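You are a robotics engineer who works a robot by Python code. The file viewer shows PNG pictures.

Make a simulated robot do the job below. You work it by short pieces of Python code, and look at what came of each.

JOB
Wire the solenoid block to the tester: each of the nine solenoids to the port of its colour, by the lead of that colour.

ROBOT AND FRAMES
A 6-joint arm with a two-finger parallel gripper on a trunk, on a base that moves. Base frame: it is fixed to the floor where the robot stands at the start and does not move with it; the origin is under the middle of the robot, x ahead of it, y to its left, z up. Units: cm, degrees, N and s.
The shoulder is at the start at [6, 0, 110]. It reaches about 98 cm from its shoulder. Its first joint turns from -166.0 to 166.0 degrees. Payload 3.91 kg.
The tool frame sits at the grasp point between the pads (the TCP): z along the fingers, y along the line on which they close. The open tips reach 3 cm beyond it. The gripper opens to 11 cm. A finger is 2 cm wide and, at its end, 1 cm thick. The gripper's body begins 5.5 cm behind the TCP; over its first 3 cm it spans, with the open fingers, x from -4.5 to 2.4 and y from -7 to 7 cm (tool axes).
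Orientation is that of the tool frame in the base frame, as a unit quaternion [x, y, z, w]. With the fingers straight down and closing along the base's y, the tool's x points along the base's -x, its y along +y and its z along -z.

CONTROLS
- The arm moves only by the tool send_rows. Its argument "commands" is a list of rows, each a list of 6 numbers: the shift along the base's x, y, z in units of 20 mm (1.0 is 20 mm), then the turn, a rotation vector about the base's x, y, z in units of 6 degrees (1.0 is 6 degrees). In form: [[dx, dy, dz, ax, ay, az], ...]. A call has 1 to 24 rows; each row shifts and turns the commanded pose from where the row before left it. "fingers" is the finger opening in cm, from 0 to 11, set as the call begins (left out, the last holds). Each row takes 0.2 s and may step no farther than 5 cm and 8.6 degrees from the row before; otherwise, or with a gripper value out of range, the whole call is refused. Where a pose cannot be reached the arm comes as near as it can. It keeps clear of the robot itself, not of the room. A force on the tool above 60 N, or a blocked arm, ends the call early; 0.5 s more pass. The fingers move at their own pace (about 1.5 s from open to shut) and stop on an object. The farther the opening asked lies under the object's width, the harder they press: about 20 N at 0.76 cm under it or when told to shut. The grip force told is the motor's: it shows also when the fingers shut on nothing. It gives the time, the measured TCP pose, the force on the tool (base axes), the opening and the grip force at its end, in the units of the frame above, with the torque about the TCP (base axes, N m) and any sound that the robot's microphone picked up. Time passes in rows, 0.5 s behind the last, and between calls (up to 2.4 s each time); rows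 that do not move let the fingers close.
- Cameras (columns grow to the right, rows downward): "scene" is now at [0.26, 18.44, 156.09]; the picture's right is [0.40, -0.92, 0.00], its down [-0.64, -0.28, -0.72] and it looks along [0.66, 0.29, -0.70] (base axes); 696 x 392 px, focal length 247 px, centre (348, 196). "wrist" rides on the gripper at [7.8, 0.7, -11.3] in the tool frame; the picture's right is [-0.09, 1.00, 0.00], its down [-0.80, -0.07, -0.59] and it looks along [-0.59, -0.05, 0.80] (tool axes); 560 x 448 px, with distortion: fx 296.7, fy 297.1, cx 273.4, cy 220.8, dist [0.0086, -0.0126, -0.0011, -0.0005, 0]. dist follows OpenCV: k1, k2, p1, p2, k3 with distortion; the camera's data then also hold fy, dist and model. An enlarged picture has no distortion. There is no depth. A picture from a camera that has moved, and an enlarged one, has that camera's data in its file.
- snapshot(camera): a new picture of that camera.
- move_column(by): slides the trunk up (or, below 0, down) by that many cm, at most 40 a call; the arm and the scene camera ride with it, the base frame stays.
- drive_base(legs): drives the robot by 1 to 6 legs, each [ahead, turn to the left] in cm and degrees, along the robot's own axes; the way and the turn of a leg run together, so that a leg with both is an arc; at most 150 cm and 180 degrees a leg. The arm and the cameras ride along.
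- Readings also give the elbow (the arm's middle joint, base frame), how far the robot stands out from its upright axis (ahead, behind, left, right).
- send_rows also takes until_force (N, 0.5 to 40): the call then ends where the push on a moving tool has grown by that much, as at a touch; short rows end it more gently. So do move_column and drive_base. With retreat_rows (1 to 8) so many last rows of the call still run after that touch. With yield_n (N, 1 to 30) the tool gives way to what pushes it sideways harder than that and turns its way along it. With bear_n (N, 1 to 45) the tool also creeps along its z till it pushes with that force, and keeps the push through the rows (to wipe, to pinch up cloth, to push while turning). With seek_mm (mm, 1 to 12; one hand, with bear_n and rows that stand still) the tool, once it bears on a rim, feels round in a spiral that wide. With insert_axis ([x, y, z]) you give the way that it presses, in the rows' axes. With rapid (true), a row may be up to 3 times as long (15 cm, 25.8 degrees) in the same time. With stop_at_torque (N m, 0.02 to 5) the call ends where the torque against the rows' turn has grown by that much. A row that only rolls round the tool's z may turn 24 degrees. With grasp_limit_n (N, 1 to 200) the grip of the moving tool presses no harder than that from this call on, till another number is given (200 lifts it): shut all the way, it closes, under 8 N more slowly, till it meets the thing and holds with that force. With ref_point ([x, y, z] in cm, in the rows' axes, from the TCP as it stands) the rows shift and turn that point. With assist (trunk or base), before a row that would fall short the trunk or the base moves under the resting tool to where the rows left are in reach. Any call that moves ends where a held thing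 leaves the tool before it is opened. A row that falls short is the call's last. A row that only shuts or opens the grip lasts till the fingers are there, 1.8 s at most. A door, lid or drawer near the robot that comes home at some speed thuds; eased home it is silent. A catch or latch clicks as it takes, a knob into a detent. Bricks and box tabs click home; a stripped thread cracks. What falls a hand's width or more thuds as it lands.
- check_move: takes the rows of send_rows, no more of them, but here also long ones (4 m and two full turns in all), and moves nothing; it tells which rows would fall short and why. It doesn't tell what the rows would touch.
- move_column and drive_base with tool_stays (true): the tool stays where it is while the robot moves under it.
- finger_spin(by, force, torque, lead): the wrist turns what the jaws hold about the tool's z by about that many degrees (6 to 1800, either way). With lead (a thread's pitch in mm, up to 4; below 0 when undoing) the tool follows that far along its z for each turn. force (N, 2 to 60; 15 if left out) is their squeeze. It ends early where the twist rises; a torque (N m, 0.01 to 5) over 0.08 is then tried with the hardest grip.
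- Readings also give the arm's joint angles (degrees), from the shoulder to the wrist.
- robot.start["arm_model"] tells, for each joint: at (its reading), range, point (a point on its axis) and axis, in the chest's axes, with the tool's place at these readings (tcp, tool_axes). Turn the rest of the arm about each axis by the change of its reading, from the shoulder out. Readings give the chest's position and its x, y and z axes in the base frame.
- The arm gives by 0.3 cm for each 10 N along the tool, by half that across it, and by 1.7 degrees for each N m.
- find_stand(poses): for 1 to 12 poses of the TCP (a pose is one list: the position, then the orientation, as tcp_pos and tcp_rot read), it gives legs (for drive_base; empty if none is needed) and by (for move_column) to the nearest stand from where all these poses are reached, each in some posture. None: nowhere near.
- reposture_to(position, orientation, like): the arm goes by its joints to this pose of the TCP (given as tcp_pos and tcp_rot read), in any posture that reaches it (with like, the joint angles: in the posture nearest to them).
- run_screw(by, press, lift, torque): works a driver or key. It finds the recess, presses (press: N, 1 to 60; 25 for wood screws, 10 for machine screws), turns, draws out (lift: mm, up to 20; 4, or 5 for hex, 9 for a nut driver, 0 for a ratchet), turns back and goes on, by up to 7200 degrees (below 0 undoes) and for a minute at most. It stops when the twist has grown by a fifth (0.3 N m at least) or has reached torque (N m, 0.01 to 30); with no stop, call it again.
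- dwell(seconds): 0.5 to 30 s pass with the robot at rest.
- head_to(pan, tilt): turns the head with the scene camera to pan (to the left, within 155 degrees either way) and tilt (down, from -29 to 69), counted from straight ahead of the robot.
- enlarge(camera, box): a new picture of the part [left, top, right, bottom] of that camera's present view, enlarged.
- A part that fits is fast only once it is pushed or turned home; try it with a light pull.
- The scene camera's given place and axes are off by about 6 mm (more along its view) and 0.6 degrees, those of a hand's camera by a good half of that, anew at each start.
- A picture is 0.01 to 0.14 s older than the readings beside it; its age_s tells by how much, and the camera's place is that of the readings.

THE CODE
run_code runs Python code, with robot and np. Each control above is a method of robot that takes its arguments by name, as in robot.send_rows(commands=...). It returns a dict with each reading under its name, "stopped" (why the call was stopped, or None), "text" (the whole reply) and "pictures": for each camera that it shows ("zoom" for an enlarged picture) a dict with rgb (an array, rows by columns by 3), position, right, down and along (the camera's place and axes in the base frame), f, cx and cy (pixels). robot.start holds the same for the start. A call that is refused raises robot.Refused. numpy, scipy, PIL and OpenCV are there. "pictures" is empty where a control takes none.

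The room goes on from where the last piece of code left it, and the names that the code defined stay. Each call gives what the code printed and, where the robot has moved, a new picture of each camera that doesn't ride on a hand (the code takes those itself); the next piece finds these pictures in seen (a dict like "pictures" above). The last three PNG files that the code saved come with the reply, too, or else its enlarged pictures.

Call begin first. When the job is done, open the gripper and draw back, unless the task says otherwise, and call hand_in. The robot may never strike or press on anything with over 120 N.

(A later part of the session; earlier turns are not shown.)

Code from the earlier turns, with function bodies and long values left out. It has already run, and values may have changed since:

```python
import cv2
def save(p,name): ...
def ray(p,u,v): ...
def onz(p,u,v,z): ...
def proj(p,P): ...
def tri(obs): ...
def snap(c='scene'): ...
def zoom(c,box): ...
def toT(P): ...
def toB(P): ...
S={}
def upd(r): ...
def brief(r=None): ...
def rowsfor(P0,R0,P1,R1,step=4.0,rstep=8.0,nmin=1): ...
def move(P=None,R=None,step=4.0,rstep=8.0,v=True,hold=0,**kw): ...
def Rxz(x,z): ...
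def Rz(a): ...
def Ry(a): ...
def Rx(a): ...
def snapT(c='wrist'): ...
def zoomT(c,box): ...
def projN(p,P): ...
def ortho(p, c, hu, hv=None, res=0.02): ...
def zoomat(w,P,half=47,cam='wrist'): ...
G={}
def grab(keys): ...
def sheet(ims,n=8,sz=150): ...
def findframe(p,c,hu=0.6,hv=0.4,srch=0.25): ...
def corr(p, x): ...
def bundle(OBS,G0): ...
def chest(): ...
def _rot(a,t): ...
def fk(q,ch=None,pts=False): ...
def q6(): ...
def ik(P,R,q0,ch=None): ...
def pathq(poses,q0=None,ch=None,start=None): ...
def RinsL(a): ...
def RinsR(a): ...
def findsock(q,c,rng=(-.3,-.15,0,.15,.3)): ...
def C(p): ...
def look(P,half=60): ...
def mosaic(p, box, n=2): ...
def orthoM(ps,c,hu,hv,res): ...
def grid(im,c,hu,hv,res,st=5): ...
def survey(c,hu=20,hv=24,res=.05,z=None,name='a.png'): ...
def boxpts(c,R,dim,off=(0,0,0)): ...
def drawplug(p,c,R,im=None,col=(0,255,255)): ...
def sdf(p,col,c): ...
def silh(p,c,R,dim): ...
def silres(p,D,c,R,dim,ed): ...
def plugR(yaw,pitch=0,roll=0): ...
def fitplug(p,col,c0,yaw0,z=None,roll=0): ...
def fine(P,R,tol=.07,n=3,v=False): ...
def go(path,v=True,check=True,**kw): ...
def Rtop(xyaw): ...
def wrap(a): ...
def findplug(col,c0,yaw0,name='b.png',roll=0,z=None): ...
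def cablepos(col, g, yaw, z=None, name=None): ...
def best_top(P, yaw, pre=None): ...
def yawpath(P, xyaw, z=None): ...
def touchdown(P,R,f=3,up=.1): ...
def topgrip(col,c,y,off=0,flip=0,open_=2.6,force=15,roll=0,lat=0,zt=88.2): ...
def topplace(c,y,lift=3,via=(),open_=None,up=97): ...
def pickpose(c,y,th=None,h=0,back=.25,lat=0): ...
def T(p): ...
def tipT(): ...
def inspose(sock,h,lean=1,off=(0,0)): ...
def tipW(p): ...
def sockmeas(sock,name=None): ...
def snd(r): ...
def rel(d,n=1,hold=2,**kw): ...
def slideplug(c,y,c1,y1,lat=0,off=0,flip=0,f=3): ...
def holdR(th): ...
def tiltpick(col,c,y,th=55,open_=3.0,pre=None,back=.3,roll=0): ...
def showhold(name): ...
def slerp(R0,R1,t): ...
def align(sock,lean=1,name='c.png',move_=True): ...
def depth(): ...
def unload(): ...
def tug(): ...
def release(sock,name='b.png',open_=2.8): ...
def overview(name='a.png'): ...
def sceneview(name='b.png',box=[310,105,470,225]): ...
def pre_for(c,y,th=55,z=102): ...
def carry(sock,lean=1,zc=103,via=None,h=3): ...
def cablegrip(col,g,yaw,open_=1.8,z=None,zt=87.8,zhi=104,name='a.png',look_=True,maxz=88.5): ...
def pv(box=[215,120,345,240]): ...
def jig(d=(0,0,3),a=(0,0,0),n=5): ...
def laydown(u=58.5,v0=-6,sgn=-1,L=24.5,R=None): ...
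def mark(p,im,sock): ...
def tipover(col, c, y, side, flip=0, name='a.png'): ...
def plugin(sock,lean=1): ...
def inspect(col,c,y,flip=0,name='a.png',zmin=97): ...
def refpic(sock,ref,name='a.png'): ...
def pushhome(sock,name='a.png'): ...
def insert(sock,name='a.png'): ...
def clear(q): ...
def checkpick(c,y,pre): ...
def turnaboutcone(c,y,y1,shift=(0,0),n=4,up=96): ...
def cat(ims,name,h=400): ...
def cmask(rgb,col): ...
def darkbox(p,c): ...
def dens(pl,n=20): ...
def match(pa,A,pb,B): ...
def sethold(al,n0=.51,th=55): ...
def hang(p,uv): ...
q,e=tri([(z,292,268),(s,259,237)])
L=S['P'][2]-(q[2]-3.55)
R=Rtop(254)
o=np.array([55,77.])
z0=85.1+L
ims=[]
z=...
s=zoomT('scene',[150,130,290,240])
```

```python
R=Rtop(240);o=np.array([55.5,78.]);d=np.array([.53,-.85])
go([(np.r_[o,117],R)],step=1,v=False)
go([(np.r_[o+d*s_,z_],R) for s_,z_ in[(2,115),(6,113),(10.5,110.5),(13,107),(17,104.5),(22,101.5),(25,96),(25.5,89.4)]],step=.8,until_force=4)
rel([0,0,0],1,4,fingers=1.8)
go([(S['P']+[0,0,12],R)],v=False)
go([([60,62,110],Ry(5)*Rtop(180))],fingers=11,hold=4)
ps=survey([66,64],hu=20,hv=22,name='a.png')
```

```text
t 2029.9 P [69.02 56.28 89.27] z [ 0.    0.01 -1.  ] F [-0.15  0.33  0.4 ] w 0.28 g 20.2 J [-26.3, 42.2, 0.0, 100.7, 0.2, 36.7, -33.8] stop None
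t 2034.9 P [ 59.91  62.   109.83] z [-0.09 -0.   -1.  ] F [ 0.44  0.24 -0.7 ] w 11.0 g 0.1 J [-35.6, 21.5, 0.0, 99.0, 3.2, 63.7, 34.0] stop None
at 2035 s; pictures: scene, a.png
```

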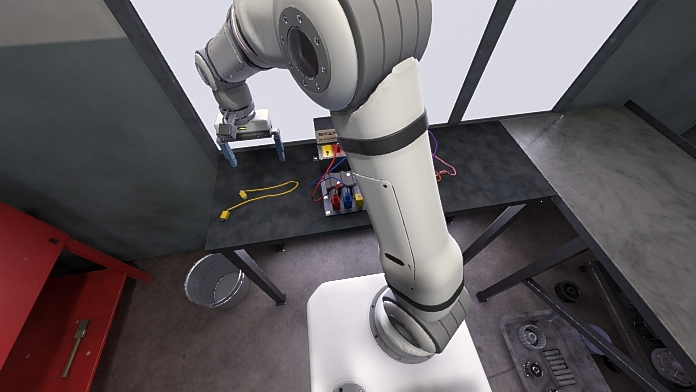

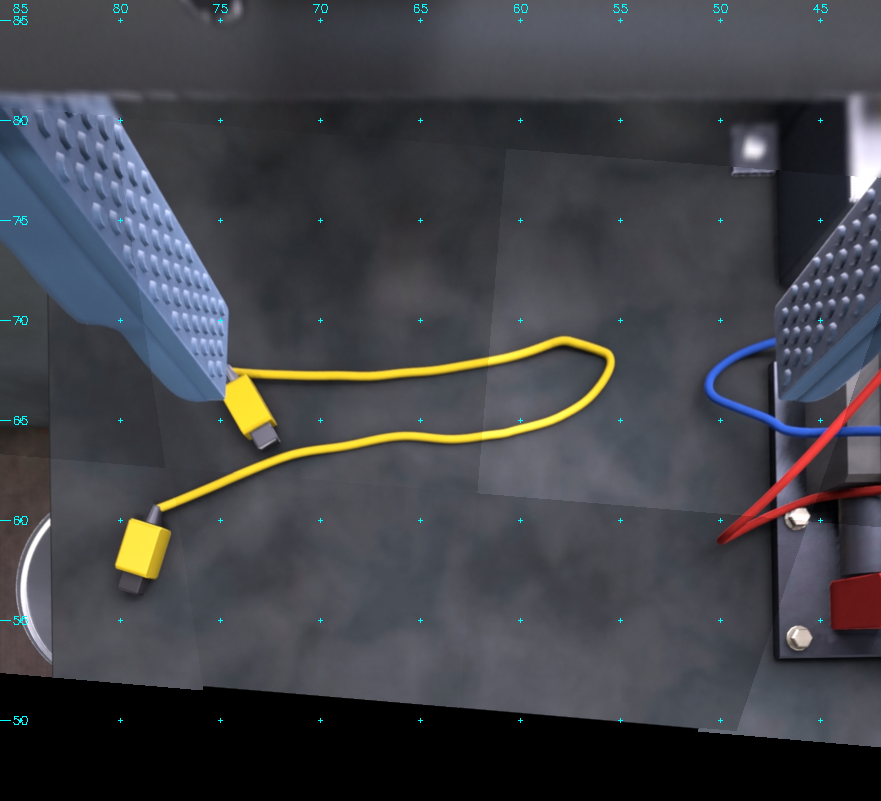

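```python
c,y,roll=inspect('yellow',np.array([58.6,79.0]),162,flip=0,zmin=104)
print(checkpick(c,y,pre_for(c,y)))
```

```text
yellow roll 0 [58.76 78.88 85.72] 163.0 fits [np.float64(0.038), np.float64(0.076)]
pick [-36.    71.73  55.91  40.83  92.34  39.2 ] margins [115.54  46.27  53.91 123.02  20.01 106.64] {'deck': 25.2, 'panel': 24.1, 'block': 27.5, 'window': 10.6}
True
at 2037 s; pictures: scene, a.png
```

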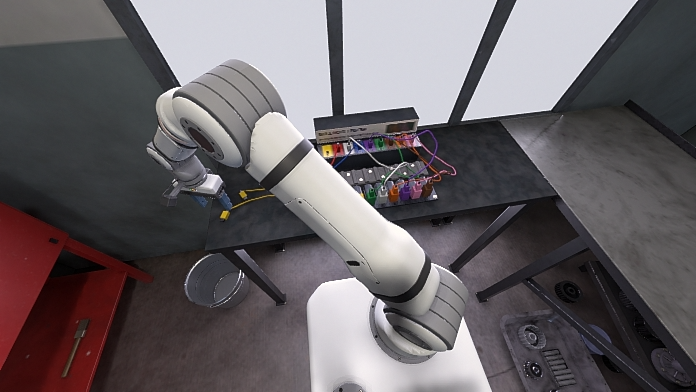

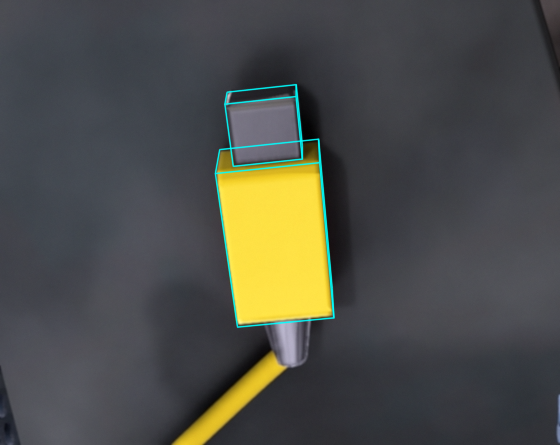

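```python
tiltpick('yellow',c,y,open_=3.0,pre=[(S['P']+[0,0,3],S['R'])],back=.3)
```

```text
yellow plug [58.84 78.83 85.72] 162.9 fit 0.03
yellow plug [58.75 78.85 85.72] 162.8 fit 0.032
STOP: stopped in row 5: the force on the tool changed by as much as was asked; the commanded pose now lies on the ro
touch 87.51
corner z 84.96287026241107
in tool [-0.36  0.31  2.85] along 0.24 hold [-0.47  0.04  2.87]
t 2045.4 P [60.77 77.85 87.57] z [-0.78  0.25 -0.57] F [-0.33  1.16  0.4 ] w 1.5 g 19.8 J [-35.7, 71.2, 0.0, 57.1, 41.0, 91.9, 38.9] stop None
at 2046 s; pictures: scene, a.png, b.png
```

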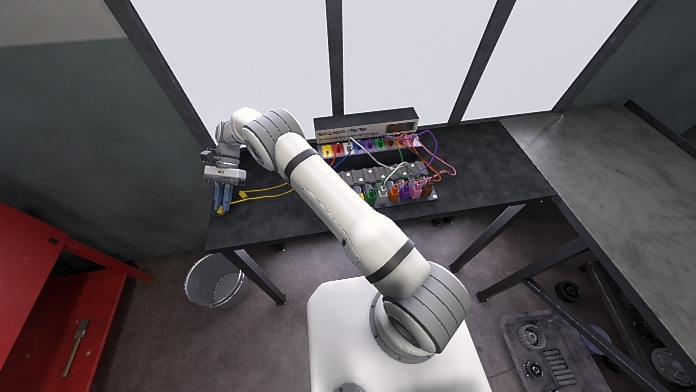

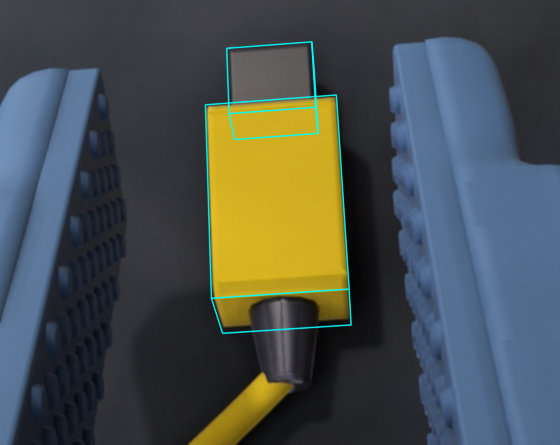

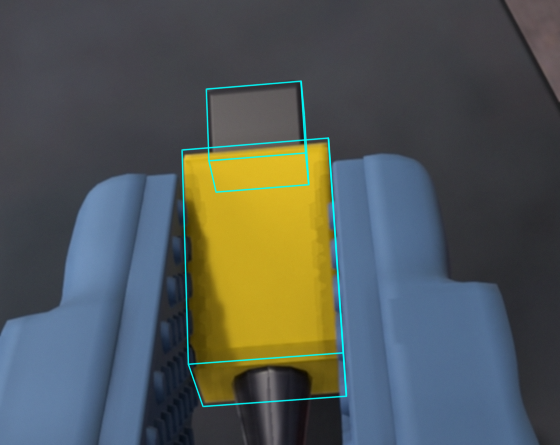

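```python
sethold(.2)
go([([61,75,98],slerp(S['R'],Rtop(130),.5)),([66,67,107],Rtop(100))],step=2,rstep=6,v=False)
carry('p0',zc=104,via=[([73,55,106],RinsL(15))])
print(align('p0',1));save(zoomT('scene',[200,110,380,240]),'a.png')
```

```text
t 2055.2 P [74.88 45.66 99.56] z [ 0.01 -0.57 -0.82] F [-0.74 -0.19 -0.7 ] w 1.5 g 20.4 J [-24.9, 42.6, 0.0, 86.9, -33.8, 70.0, 131.4] stop None
p0 ok True seen-model [-0.03 -0.1   0.  ] size [1.29 0.87] q 26 | sock-tip [ 0.05 -0.21 -0.96] by size [ 0.04 -0.27 -1.01] | reading tip [0.03 0.16 1.15]
p0 ok True seen-model [0.05 0.04 0.  ] size [1.29 0.87] q 34 | sock-tip [ 0.06  0.12 -0.95] by size [ 0.06 -0.01 -1.05] | reading tip [ 0.06 -0.16  1.13]
True
at 2058 s; pictures: scene, c.png, a.png
```

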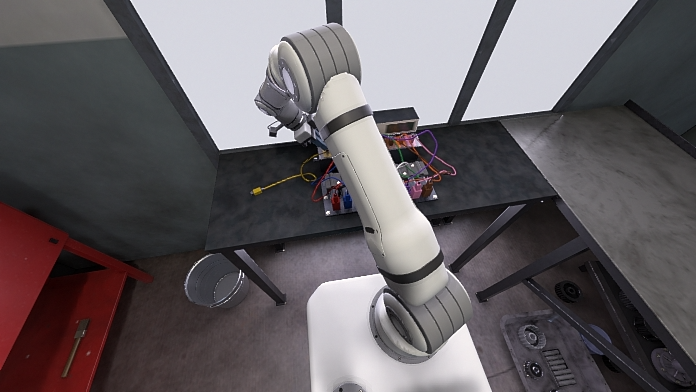

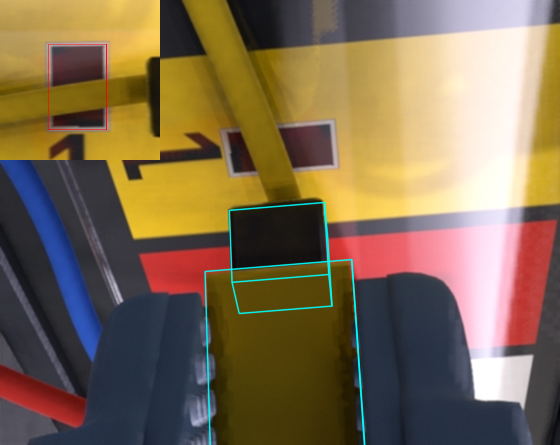

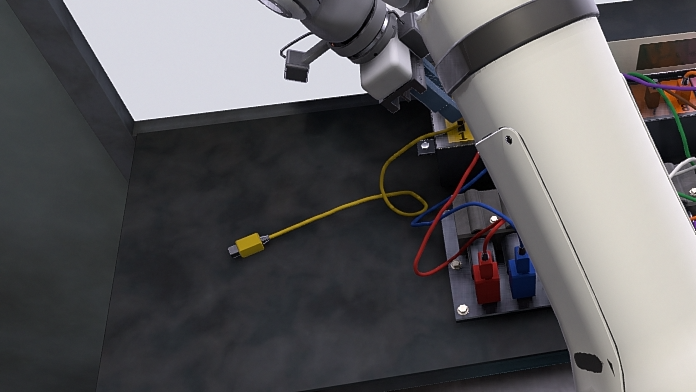

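```python
Pi,Ri=inspose('p0',1.8,1)
go([(Pi+[0,0,2],Ri),(Pi+[-3,1,5],Ri),(Pi+[-8,2,5],Ri),(Pi+[-8,1.5,.5],Ri)],step=1,until_force=4,hold=2)
i1=zoomT('wrist',[150,0,470,256])['rgb']
go([(Pi+[-4,.3,0],Ri),(Pi,Ri)],step=.7,until_force=4,hold=2)
i2=zoomT('wrist',[150,0,470,256])['rgb'];cat([i1,i2],'a.png',448);save(zoomT('scene',[240,110,360,220]),'b.png')
```

```text
t 2064.7 P [66.88 47.06 98.65] z [ 0.   -0.57 -0.82] F [-0.27  0.24  0.  ] w 1.5 g 20.1 J [-29.8, 36.0, 0.0, 101.4, -33.3, 65.6, 139.2] stop None
t 2068.8 P [75.11 45.57 98.33] z [ 0.01 -0.57 -0.82] F [-0.81  0.02  0.1 ] w 1.5 g 20.1 J [-24.8, 43.7, 0.0, 87.0, -34.2, 68.9, 131.6] stop None
at 2069 s; pictures: scene, a.png, b.png
```

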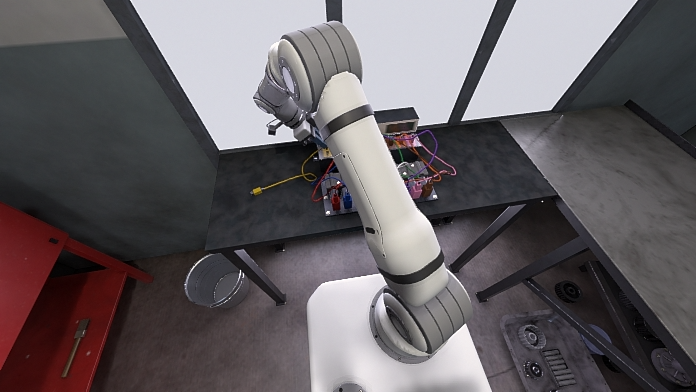

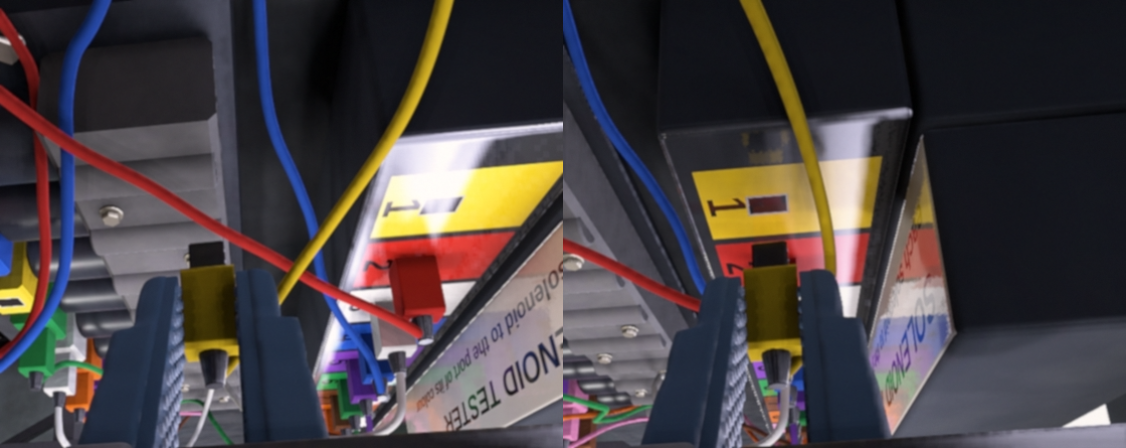

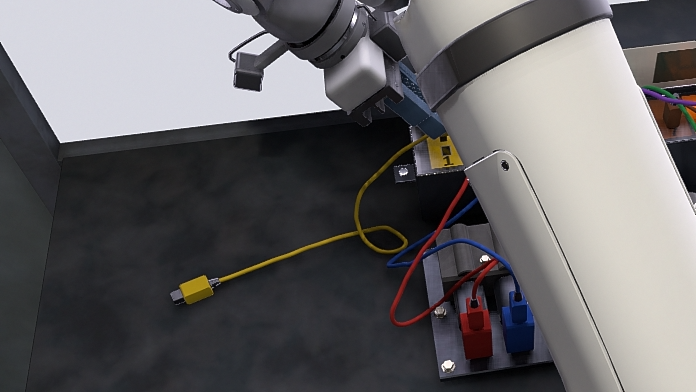

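```python
print(align('p0',1));rel([0,0,-(S['h']-.25)],3,2,until_force=3);S['h']=S['P'][2]-S['zdeck'];print(S['h'])
save(look(G['p0']+[0,0,1],60)[1],'a.png')
```

```text
p0 ok True seen-model [ 0.08 -0.13  0.  ] size [1.3  0.88] q 66 | sock-tip [ 0.08 -0.1  -1.1 ] by size [ 0.08 -0.13 -1.11] | reading tip [ 0.03 -0.05  1.24]
p0 ok True seen-model [ 0.04 -0.03  0.  ] size [1.29 0.87] q 59 | sock-tip [ 0.05  0.06 -1.08] by size [ 0.04 -0.05 -1.16] | reading tip [ 0.07 -0.1   1.1 ]
True
0.28856235452866486
at 2071 s; pictures: scene, c.png, a.png
```

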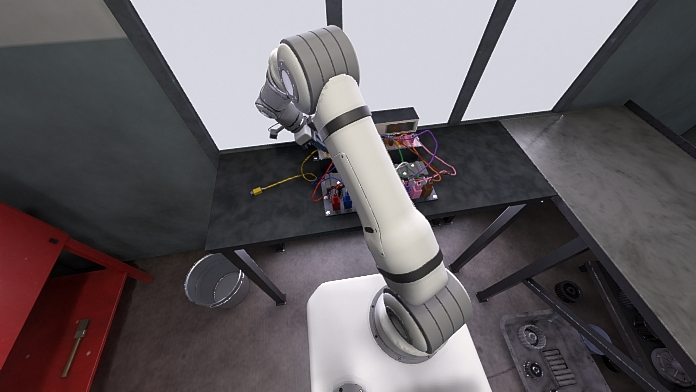

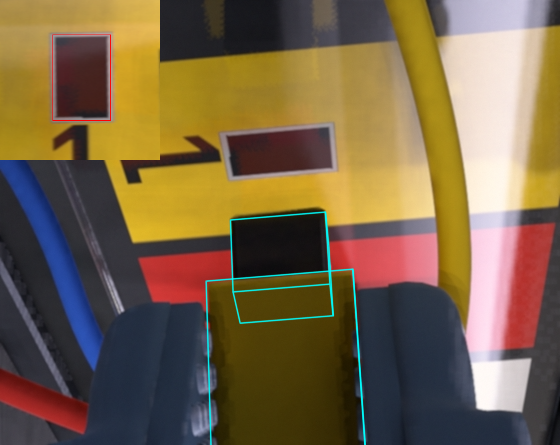

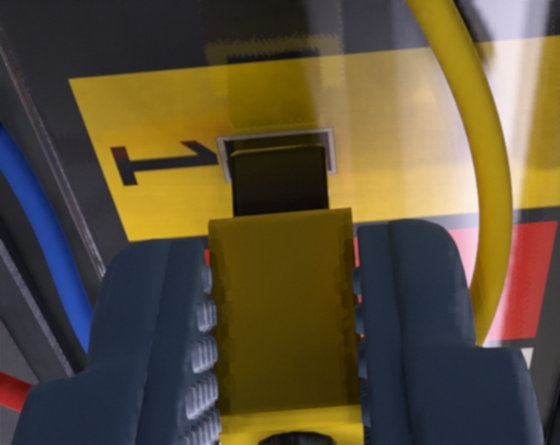

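```python
if insert('p0'):
    print(depth());tug();release('p0','b.png')
    go([([70,55,112],Rtop(110)),([64,58,112],Rtop(150)),([60,58,110],Ry(5)*Rtop(180))],fingers=11,hold=4)
    ps=survey([65,55],hu=18,hv=24,name='c.png')
```

```text
first stop depth 0.14 [-0.89  0.13  0.7 ] True
push travel 0.84 [-1.05 -0.25  0.5 ] True []
push travel 0.88 [-2.26 -0.27  1.3 ] True []
1.0214376454713374
tug [ 1.45 -0.31 -1.86] depth 1.02 1.02 1.03
t 2087.9 P [ 75.04  50.17 106.81] z [ 0.01 -0.58 -0.82] F [-0.31  0.65  0.  ] w 2.8 g 0.0 J [-28.7, 40.1, 0.0, 78.8, -31.2, 80.7, 128.4] stop None
t 2091.9 P [ 60.01  57.98 110.03] z [-0.09 -0.   -1.  ] F [-0.11  0.62  0.  ] w 11.02 g 0.0 J [-31.8, 18.5, 0.0, 103.2, 2.9, 62.8, 30.5] stop None
at 2092 s; pictures: scene, a.png, b.png, c.png
```

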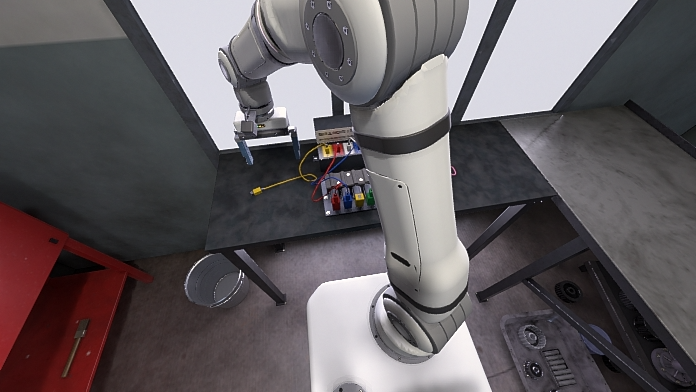

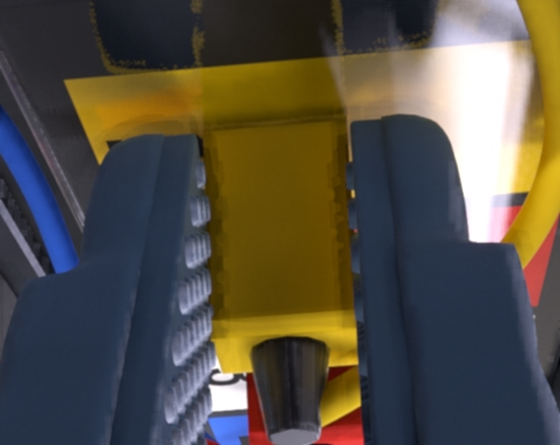

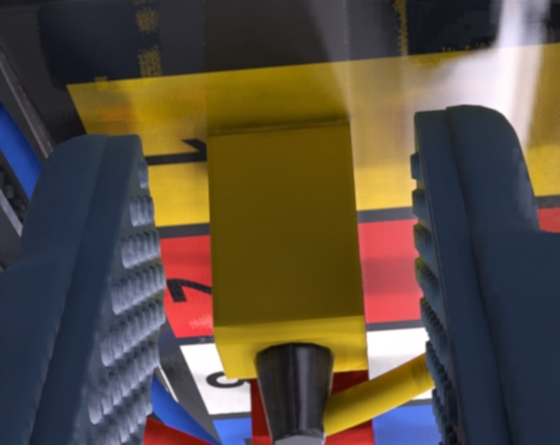

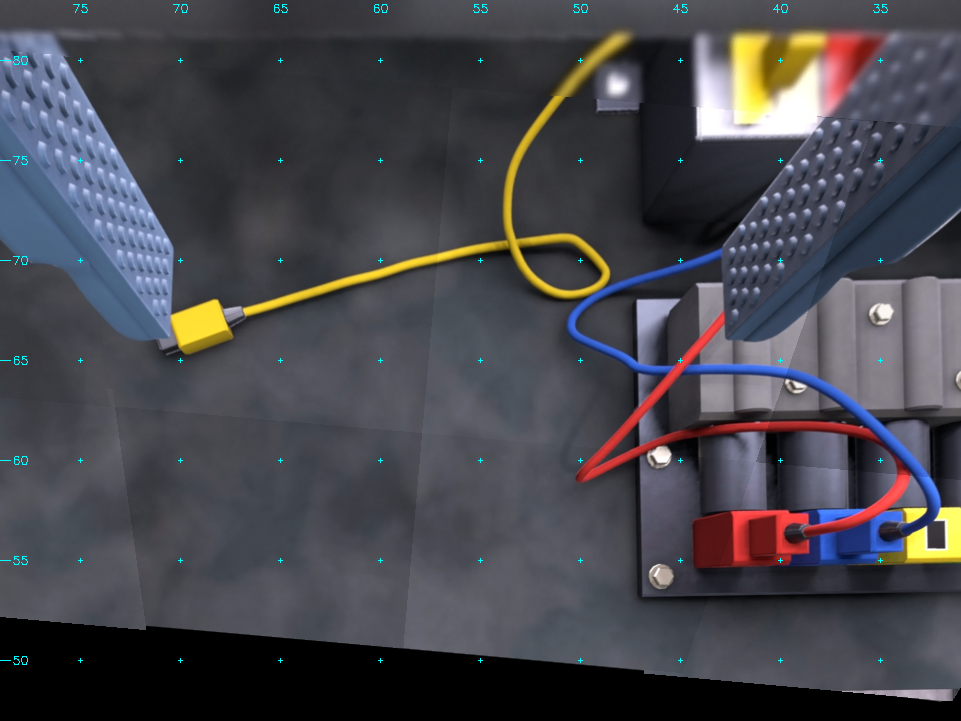

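```python
c,y,roll=inspect('yellow',np.array([66.5,69.0]),113,flip=0,zmin=104)
print(checkpick(c,y,pre_for(c,y)))
```

```text
yellow roll 0 [66.7  68.94 85.72] 110.0 fits [np.float64(0.041), np.float64(0.087)]
pick [-19.9   55.65  94.21  70.49  60.35  35.26] margins [127.66  62.35  50.7   93.51  52.89  65.75] {'deck': 8.0, 'panel': 7.2, 'block': 11.2, 'window': 14.3}
True
at 2096 s; pictures: scene, a.png
```

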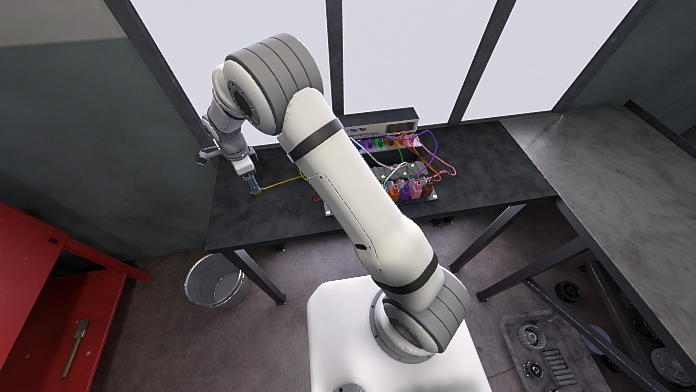

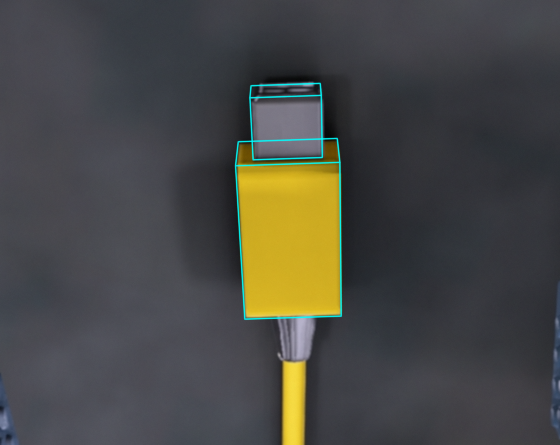

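```python
c,y=topgrip('yellow',c,y,off=0,flip=0,open_=2.6,zt=88.4)
topplace([58.5,67],120,lift=2.5,open_=3.2,up=95)
c,y,roll=inspect('yellow',np.array([58.5,67]),120,zmin=95)
if roll==0 and checkpick(c,y,pre_for(c,y)):
    tiltpick('yellow',c,y,open_=3.0,pre=[(S['P']+[0,0,3],S['R'])],back=.3)
```

```text
yellow plug [66.75 69.13 85.72] 110.0 fit 0.04
no touch 88.32
t 2101.9 P [66.6  69.05 88.21] z [ 0.  0. -1.] F [-0.2   0.03  0.4 ] w 1.51 g 13.7 J [-38.4, 48.4, 0.0, 89.5, 0.0, 42.1, 108.6] stop None
no touch 88.32
t 2107.6 P [58.65 66.95 95.12] z [ 0. -0. -1.] F [-0.18  0.13  0.6 ] w 3.25 g 0.1 J [-42.2, 33.6, 0.0, 105.5, -0.5, 40.6, 102.4] stop None
yellow roll 0 [58.57 66.83 85.72] 125.8 fits [np.float64(0.035), np.float64(0.076)]
pick [-21.49  53.14 100.98  61.37  64.7   27.88] margins [124.36  64.86  41.39 102.63  47.68  78.22] {'deck': 8.6, 'panel': 10.5, 'block': 10.6, 'window': 17.9}
yellow plug [58.6  66.89 85.72] 126.0 fit 0.029
yellow plug [58.62 66.75 85.72] 126.2 fit 0.03
STOP: stopped in row 5: the force on the tool changed by as much as was asked; the commanded pose now lies on the ro
touch 87.6
corner z 85.11336316632057
in tool [-0.3  -0.02  3.03] along 0.43 hold [-0.37  0.04  3.02]
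t 2116.3 P [60.11 64.76 87.62] z [-0.49  0.66 -0.57] F [0.37 0.45 0.5 ] w 1.52 g 19.9 J [-21.0, 53.5, 0.0, 100.2, 60.5, 65.6, 28.4] stop None
at 2117 s; pictures: scene, a.png, b.png
```

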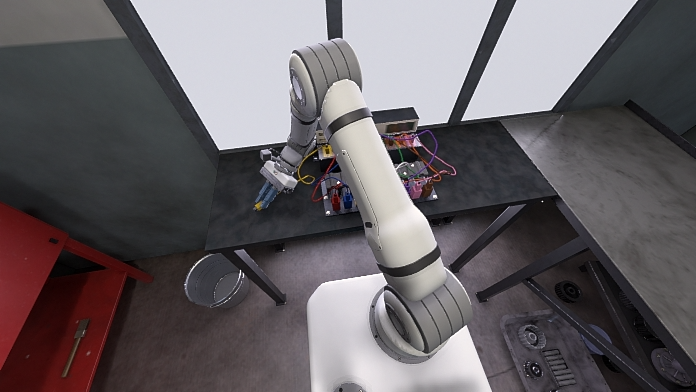

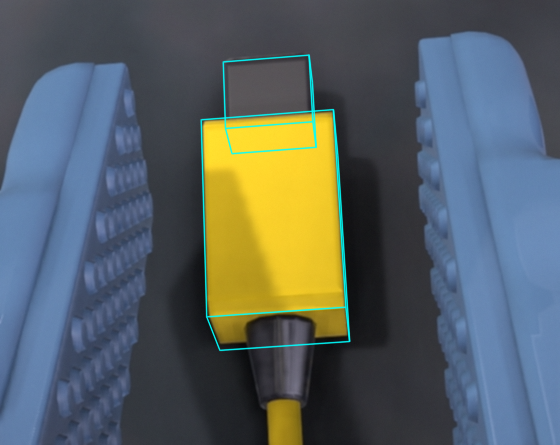

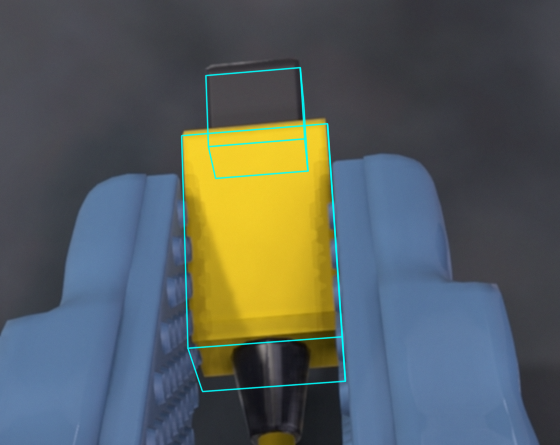

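```python
sethold(.49)
go([([60,62,98],slerp(S['R'],Rtop(105),.5)),([60,57,112],Rtop(95)),([60,47,124],Rtop(90)),([57,36,123],Rtop(90))],step=2.5,rstep=6,hold=1)
Pi,Ri=inspose('s2',8,1)
go([(np.r_[Pi[:2]+[-2,-1],113],Ri)],step=2,rstep=6,v=False);go([(Pi,Ri)],step=1.5,until_force=4,hold=2)
w=C(snapT());save(mark(w,w['rgb'].copy(),'s2'),'a.png')
save(zoomT('scene',[280,110,420,230]),'b.png')
```

```text
t 2122.6 P [ 56.82  36.09 123.12] z [ 0.  0. -1.] F [-0.07 -0.49 -0.9 ] w 1.52 g 19.6 J [-6.5, -4.2, 0.0, 110.4, 0.1, 73.6, 95.8] stop None
t 2128.9 P [ 55.72  37.71 103.  ] z [ 0.   -0.57 -0.82] F [-0.84 -1.59  0.4 ] w 1.52 g 20.4 J [-25.9, 16.8, 0.0, 126.7, -36.8, 59.2, 140.8] stop None
at 2129 s; pictures: scene, a.png, b.png
```

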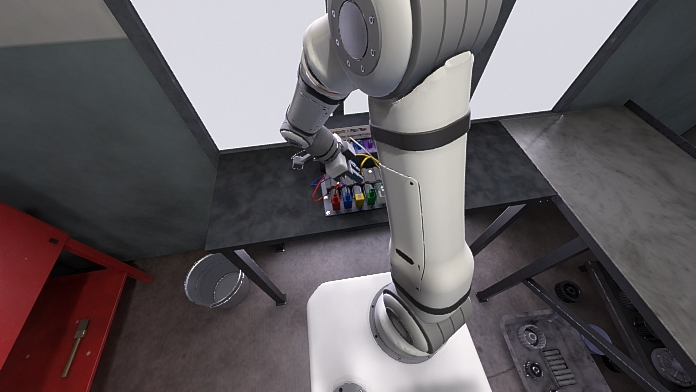

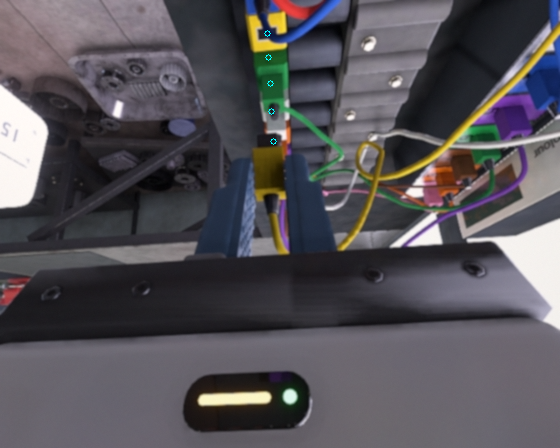

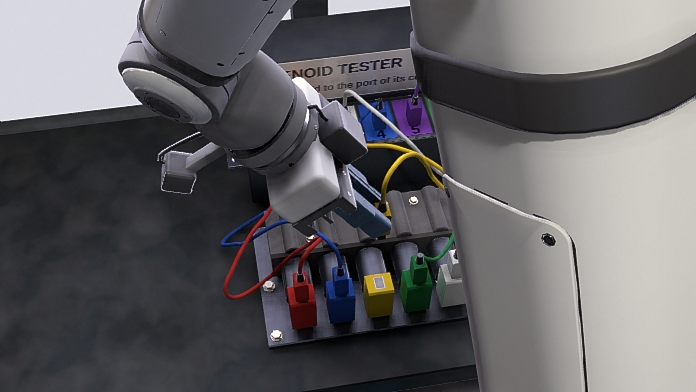

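```python
w,z=look(G['s2'],47);save(z,'c.png')
go([inspose('s2',1.0,1,(.1,-.1))],step=.6,until_force=3,hold=2)
z=refpic('s2',['s1'],'a.png')
```

```text
t 2132.3 P [56.19 37.54 95.78] z [ 0.01 -0.57 -0.82] F [ 0.35 -0.36 -0.2 ] w 1.52 g 19.6 J [-25.6, 25.8, 0.0, 128.5, -42.6, 50.4, 149.4] stop None
model sock - tip [-0.23  0.08 -0.89]
at 2132 s; pictures: scene, c.png, a.png
```

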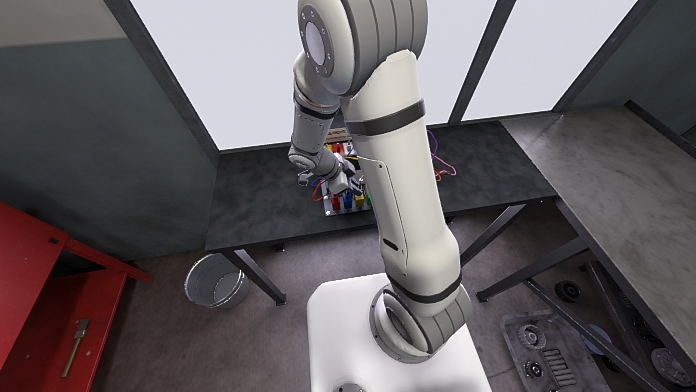

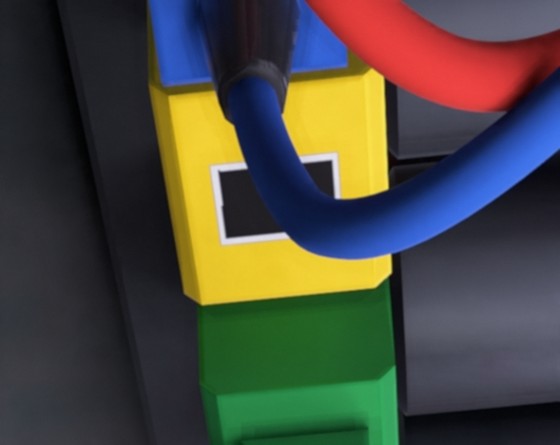

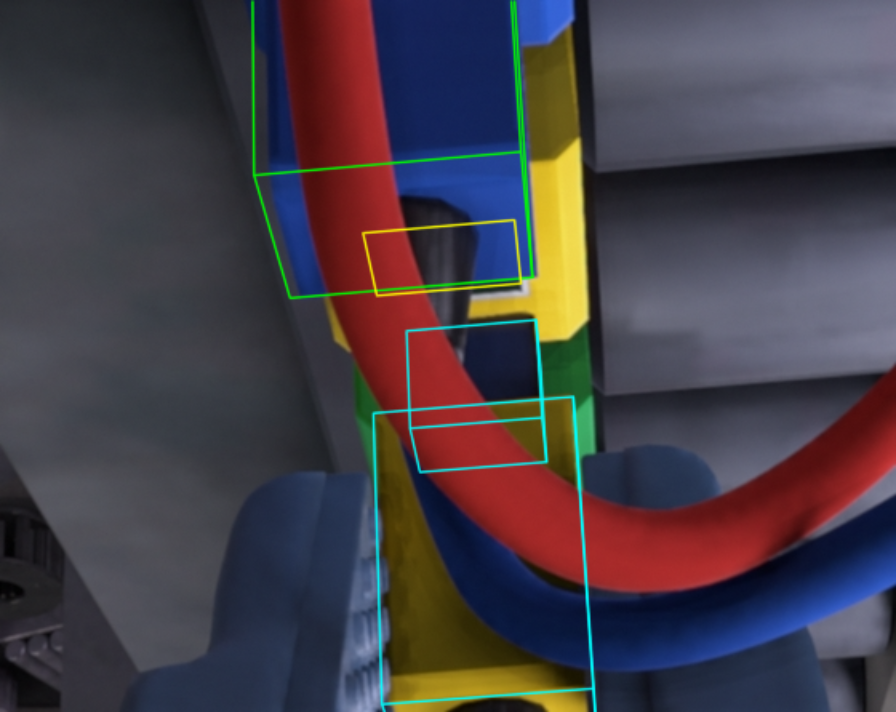

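```python
rel([-.15,-.02,0],1,3)
z=refpic('s2',['s1'],'a.png')
```

```text
model sock - tip [-0.03  0.05 -0.8 ]
at 2133 s; pictures: scene, a.png
```

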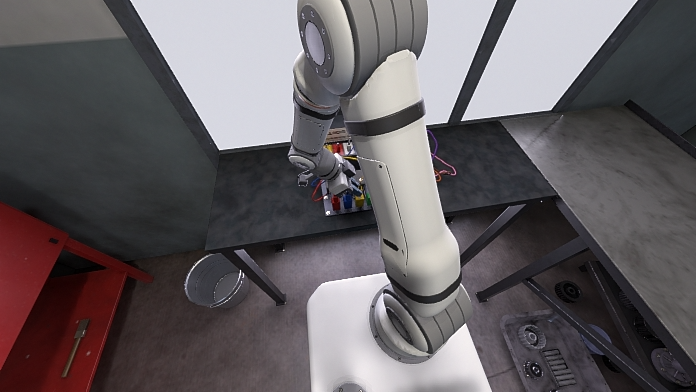

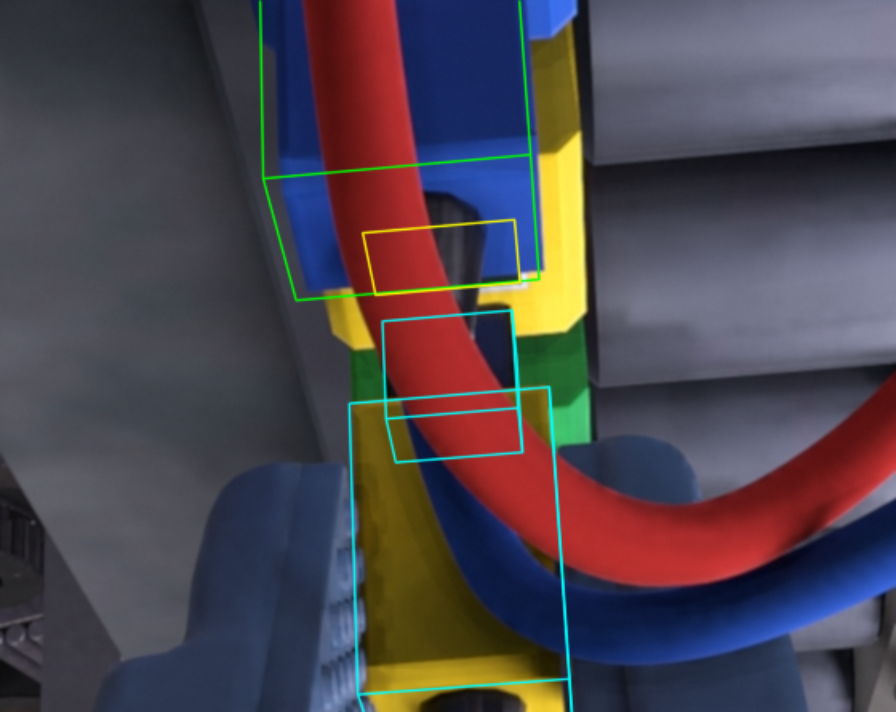

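```python
S['h']=.8;S['zdeck']=S['P'][2]-.8
print(insert('s2'),depth())
```

```text
first stop depth 0.46 [-0.69  0.1  -3.3 ] True
push travel 0.58 [-0.02 -0.81  0.9 ] True []
push travel 0.59 [-0.42 -1.45 -0.3 ] True []
True 1.0500000000000114
at 2141 s; pictures: scene, a.png
```

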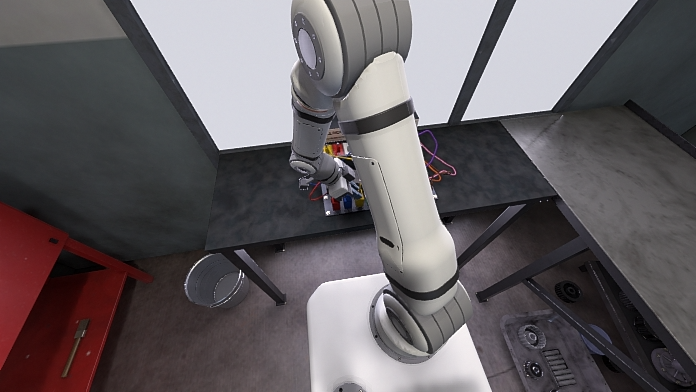

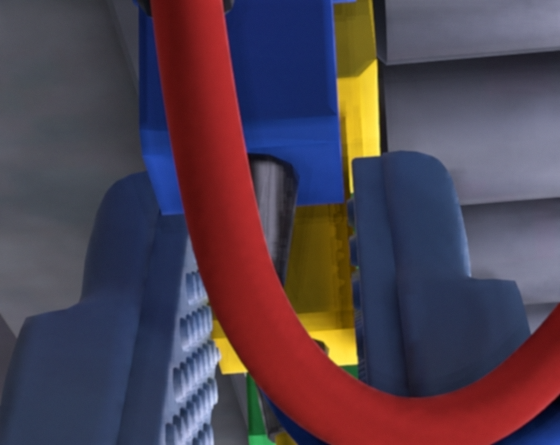

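```python
tug();unload();rel([0,0,0],1,3,fingers=2.8)
go([(S['P']-S['R'].apply([0,0,4])+[0,0,1],S['R'])],step=1,until_force=4)
go([(S['P']-S['R'].apply([0,0,2])+[0,0,9],S['R'])],step=1.5,until_force=4)
go([([56,42,115],Rtop(110)),([56,36,116],Rtop(180))],hold=1,v=False)
go([([60,29,120],Ry(6)*Rtop(180))],fingers=11,hold=4)
save(zoomT('wrist',[100,0,440,250]),'a.png')
for tl,P in[(20,[53,40,101]),(30,[52,40,100]),(40,[51,40,99]),(30,[52,28,100]),(30,[52,16,100])]:
    qs,e,m=pathq([([P[0],P[1],112],Rtop(180)),(P,Ry(-tl)*Rtop(180))]);print(tl,P,qs[-1],round(e,2),m,(Ry(-tl)*Rtop(180)).apply([0,0,1]))
```

```text
tug [-0.46  0.23 -2.78] depth 1.05 1.03 1.06
t 2148.5 P [56.04 39.71 98.2 ] z [ 0.01 -0.58 -0.82] F [ 0.09 -0.72  1.2 ] w 2.8 g 0.1 J [-28.6, 23.6, 0.0, 126.4, -38.6, 54.9, 147.2] stop None
t 2153.1 P [ 56.04  40.89 108.69] z [ 0.01 -0.58 -0.82] F [ 0.4  -0.06  0.5 ] w 2.8 g 0.0 J [-30.0, 12.4, 0.0, 120.9, -32.7, 68.9, 137.0] stop None
t 2158.0 P [ 60.07  28.9  120.1 ] z [-0.11  0.   -0.99] F [-1.3   0.09  0.1 ] w 10.97 g 0.0 J [3.9, 4.4, 0.0, 105.7, -0.5, 76.3, -4.0] stop None
20 [53, 40, 101] [-17.24   2.1  146.59 -25.74  13.41  41.29] 0.0 [146.76  81.11   0.41 138.26  45.69 130.71] [ 0.34  0.   -0.94]
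30 [52, 40, 100] [ -20.25    1.81  153.96 -112.85   10.77  130.86] 0.0 [143.75  79.1   -6.96  51.15  45.74  41.14] [ 0.5   0.   -0.87]
40 [51, 40, 99] [ -24.12    4.92  160.72 -145.36   27.4   167.34] 0.0 [139.88  76.6  -13.72  18.64  45.8    4.66] [ 0.64  0.   -0.77]
30 [52, 28, 100] [  9.7    0.48 155.62 -40.52  -7.52  31.78] 0.0 [154.3   77.78  -8.62 123.48  49.15 140.22] [ 0.5   0.   -0.87]
30 [52, 16, 100] [  35.39    5.92  148.44   88.47   16.87 -120.09] 0.0 [128.61  83.34  -1.44  75.53  45.69  51.91] [ 0.5   0.   -0.87]
at 2158 s; pictures: scene, a.png
```

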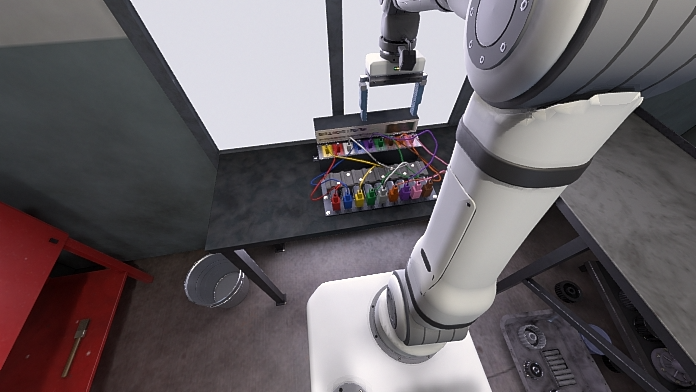

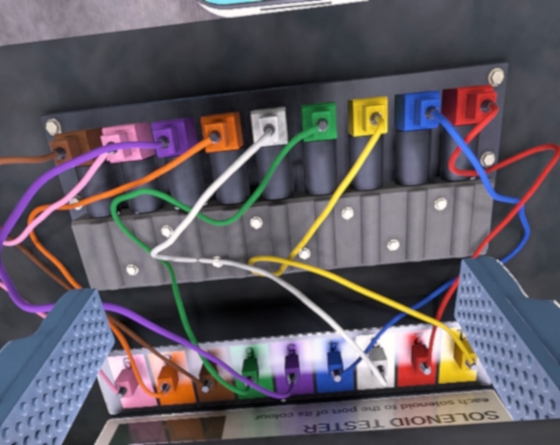

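```python
R=Ry(-8)*Rtop(180);ims=[]
go([([52,39.4,112],Rtop(180))],fingers=11,v=False)
for k in(1,4,7):
    g=G['s%d'%k];P=[52,g[1],101]
    qs,e,m=pathq([(P,R)]);print(qs[-1],m.min())
    go([(P,R)],step=2,hold=2,until_force=4,v=False)
    w,z=look(g+[0,0,1.0],88);im=z['rgb'].copy()
    for j in(k-1,k,k+1):
        gj=G['s%d'%j]
        for h in(0,2.55): cv2.circle(im,tuple(np.round(projN(z,gj+[-.79,0,h])).astype(int).tolist()),2,(0,255,255),-1)
    ims.append(im[100:350,::1][::-1,::-1])
save(cv2.resize(np.concatenate(ims,0),None,fx=1.6,fy=1.6,interpolation=cv2.INTER_CUBIC),'a.png')
```

```text
[-14.48   4.05 141.62  -4.45  26.65  18.24] 5.377347490879316
[  7.29   3.16 142.71   2.32  26.21  -9.39] 4.009723784178675
[ 27.13   7.26 137.35   7.68  28.47 -33.75] 6.281541662785827
at 2174 s; pictures: scene, a.png
```

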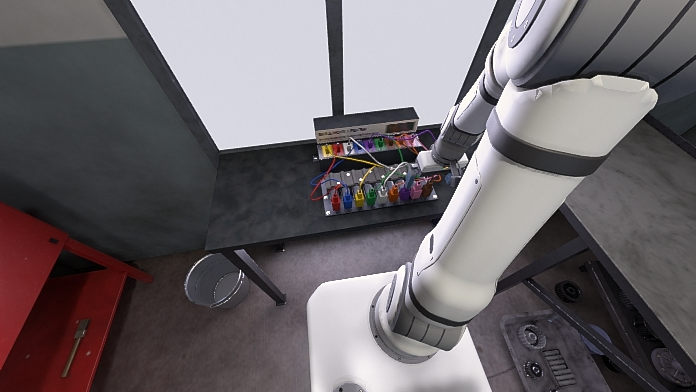

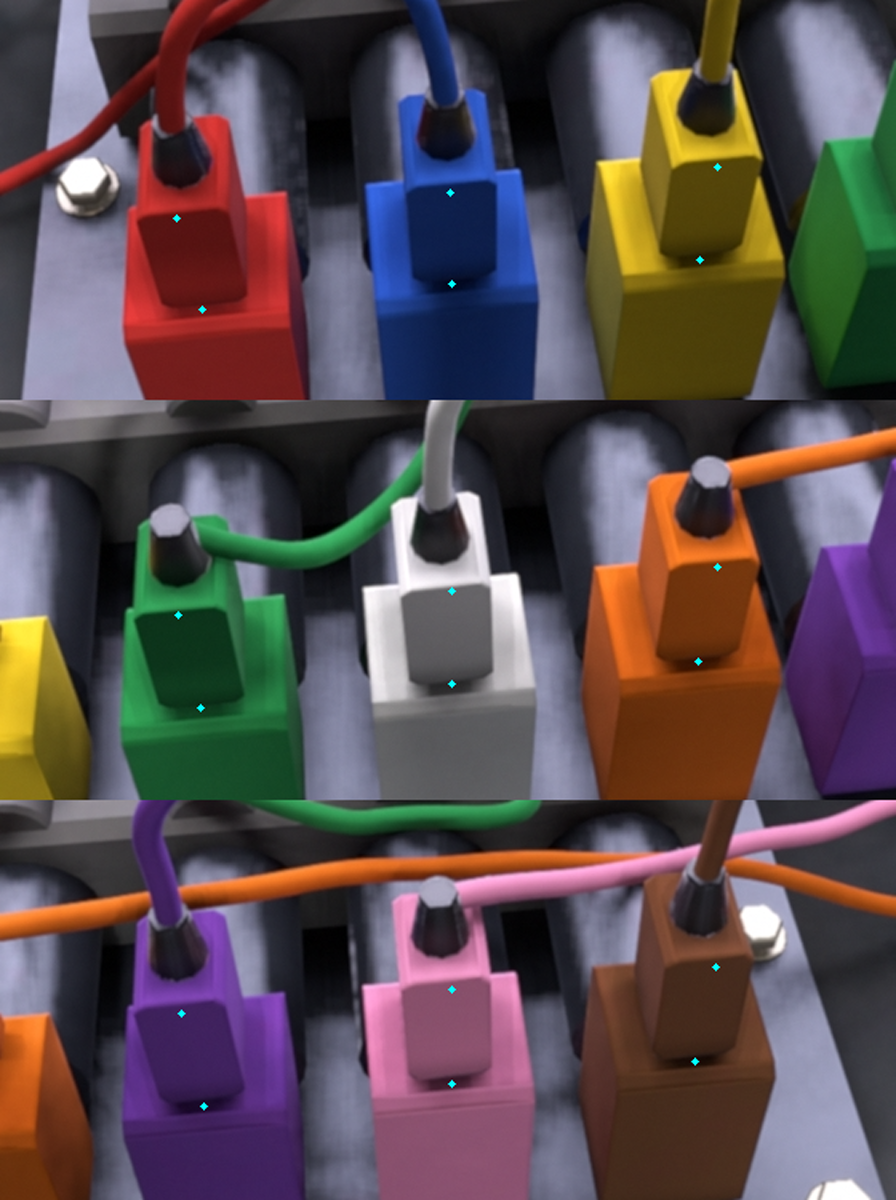

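```python
R=Ry(-15)*Rtop(180);ims=[]
go([([52,17,113],Rtop(180))],v=False)
for k in(7,4,1):
    g=G['p%d'%k];P=[67,g[1],109]
    go([(P,R)],step=2,hold=2,until_force=4,v=False)
    w,z=look(g+[0,0,1.0],68);im=z['rgb'].copy()
    for j in(k-1,k,k+1):
        gj=G['p%d'%j]
        for h in(0,2.55): cv2.circle(im,tuple(np.round(projN(z,gj+[-.79,0,h])).astype(int).tolist()),2,(0,255,255),-1)
    ims.append(im[100:350,::1][::-1,::-1])
save(cv2.resize(np.concatenate(ims[::-1],0),None,fx=1.6,fy=1.6,interpolation=cv2.INTER_CUBIC),'a.png')
```

```text
at 2193 s; pictures: scene, a.png
```

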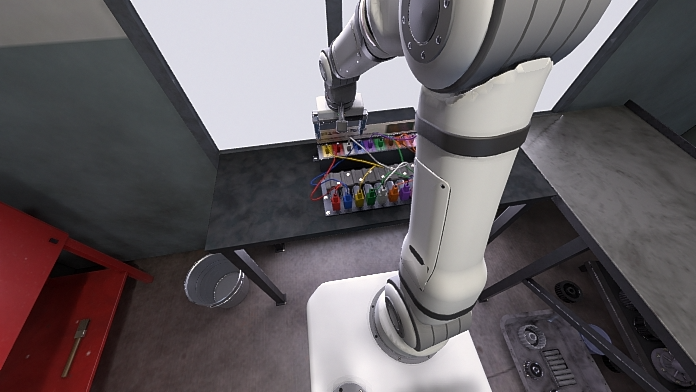

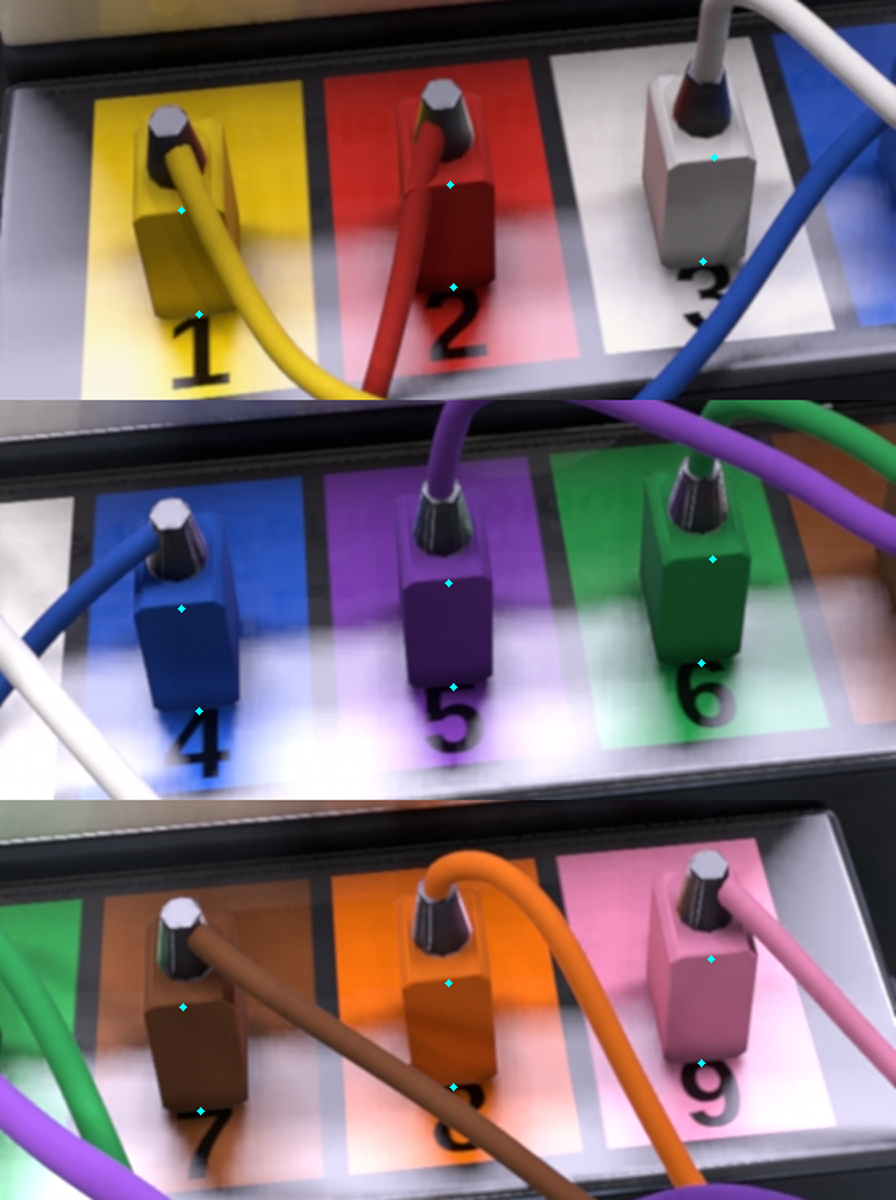

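```python
go([([62,42,120],Rtop(180)),([50,72,122],Rtop(200))],fingers=11,step=2.5,hold=3)
upd(robot.dwell(seconds=3));print(S['r']['width'],S['r'].get('mean force'))
save(zoomT('scene',[300,105,470,225]),'a.png')
```

```text
t 2197.0 P [ 50.17  72.   121.94] z [ 0. -0. -1.] F [-0.52 -0.12  0.2 ] w 10.97 g 0.0 J [-52.9, 14.4, 0.0, 89.6, -0.2, 76.0, 32.8] stop None
10.97 [-0.2, -0.23, 0.0]
at 2200 s; pictures: scene, a.png
```

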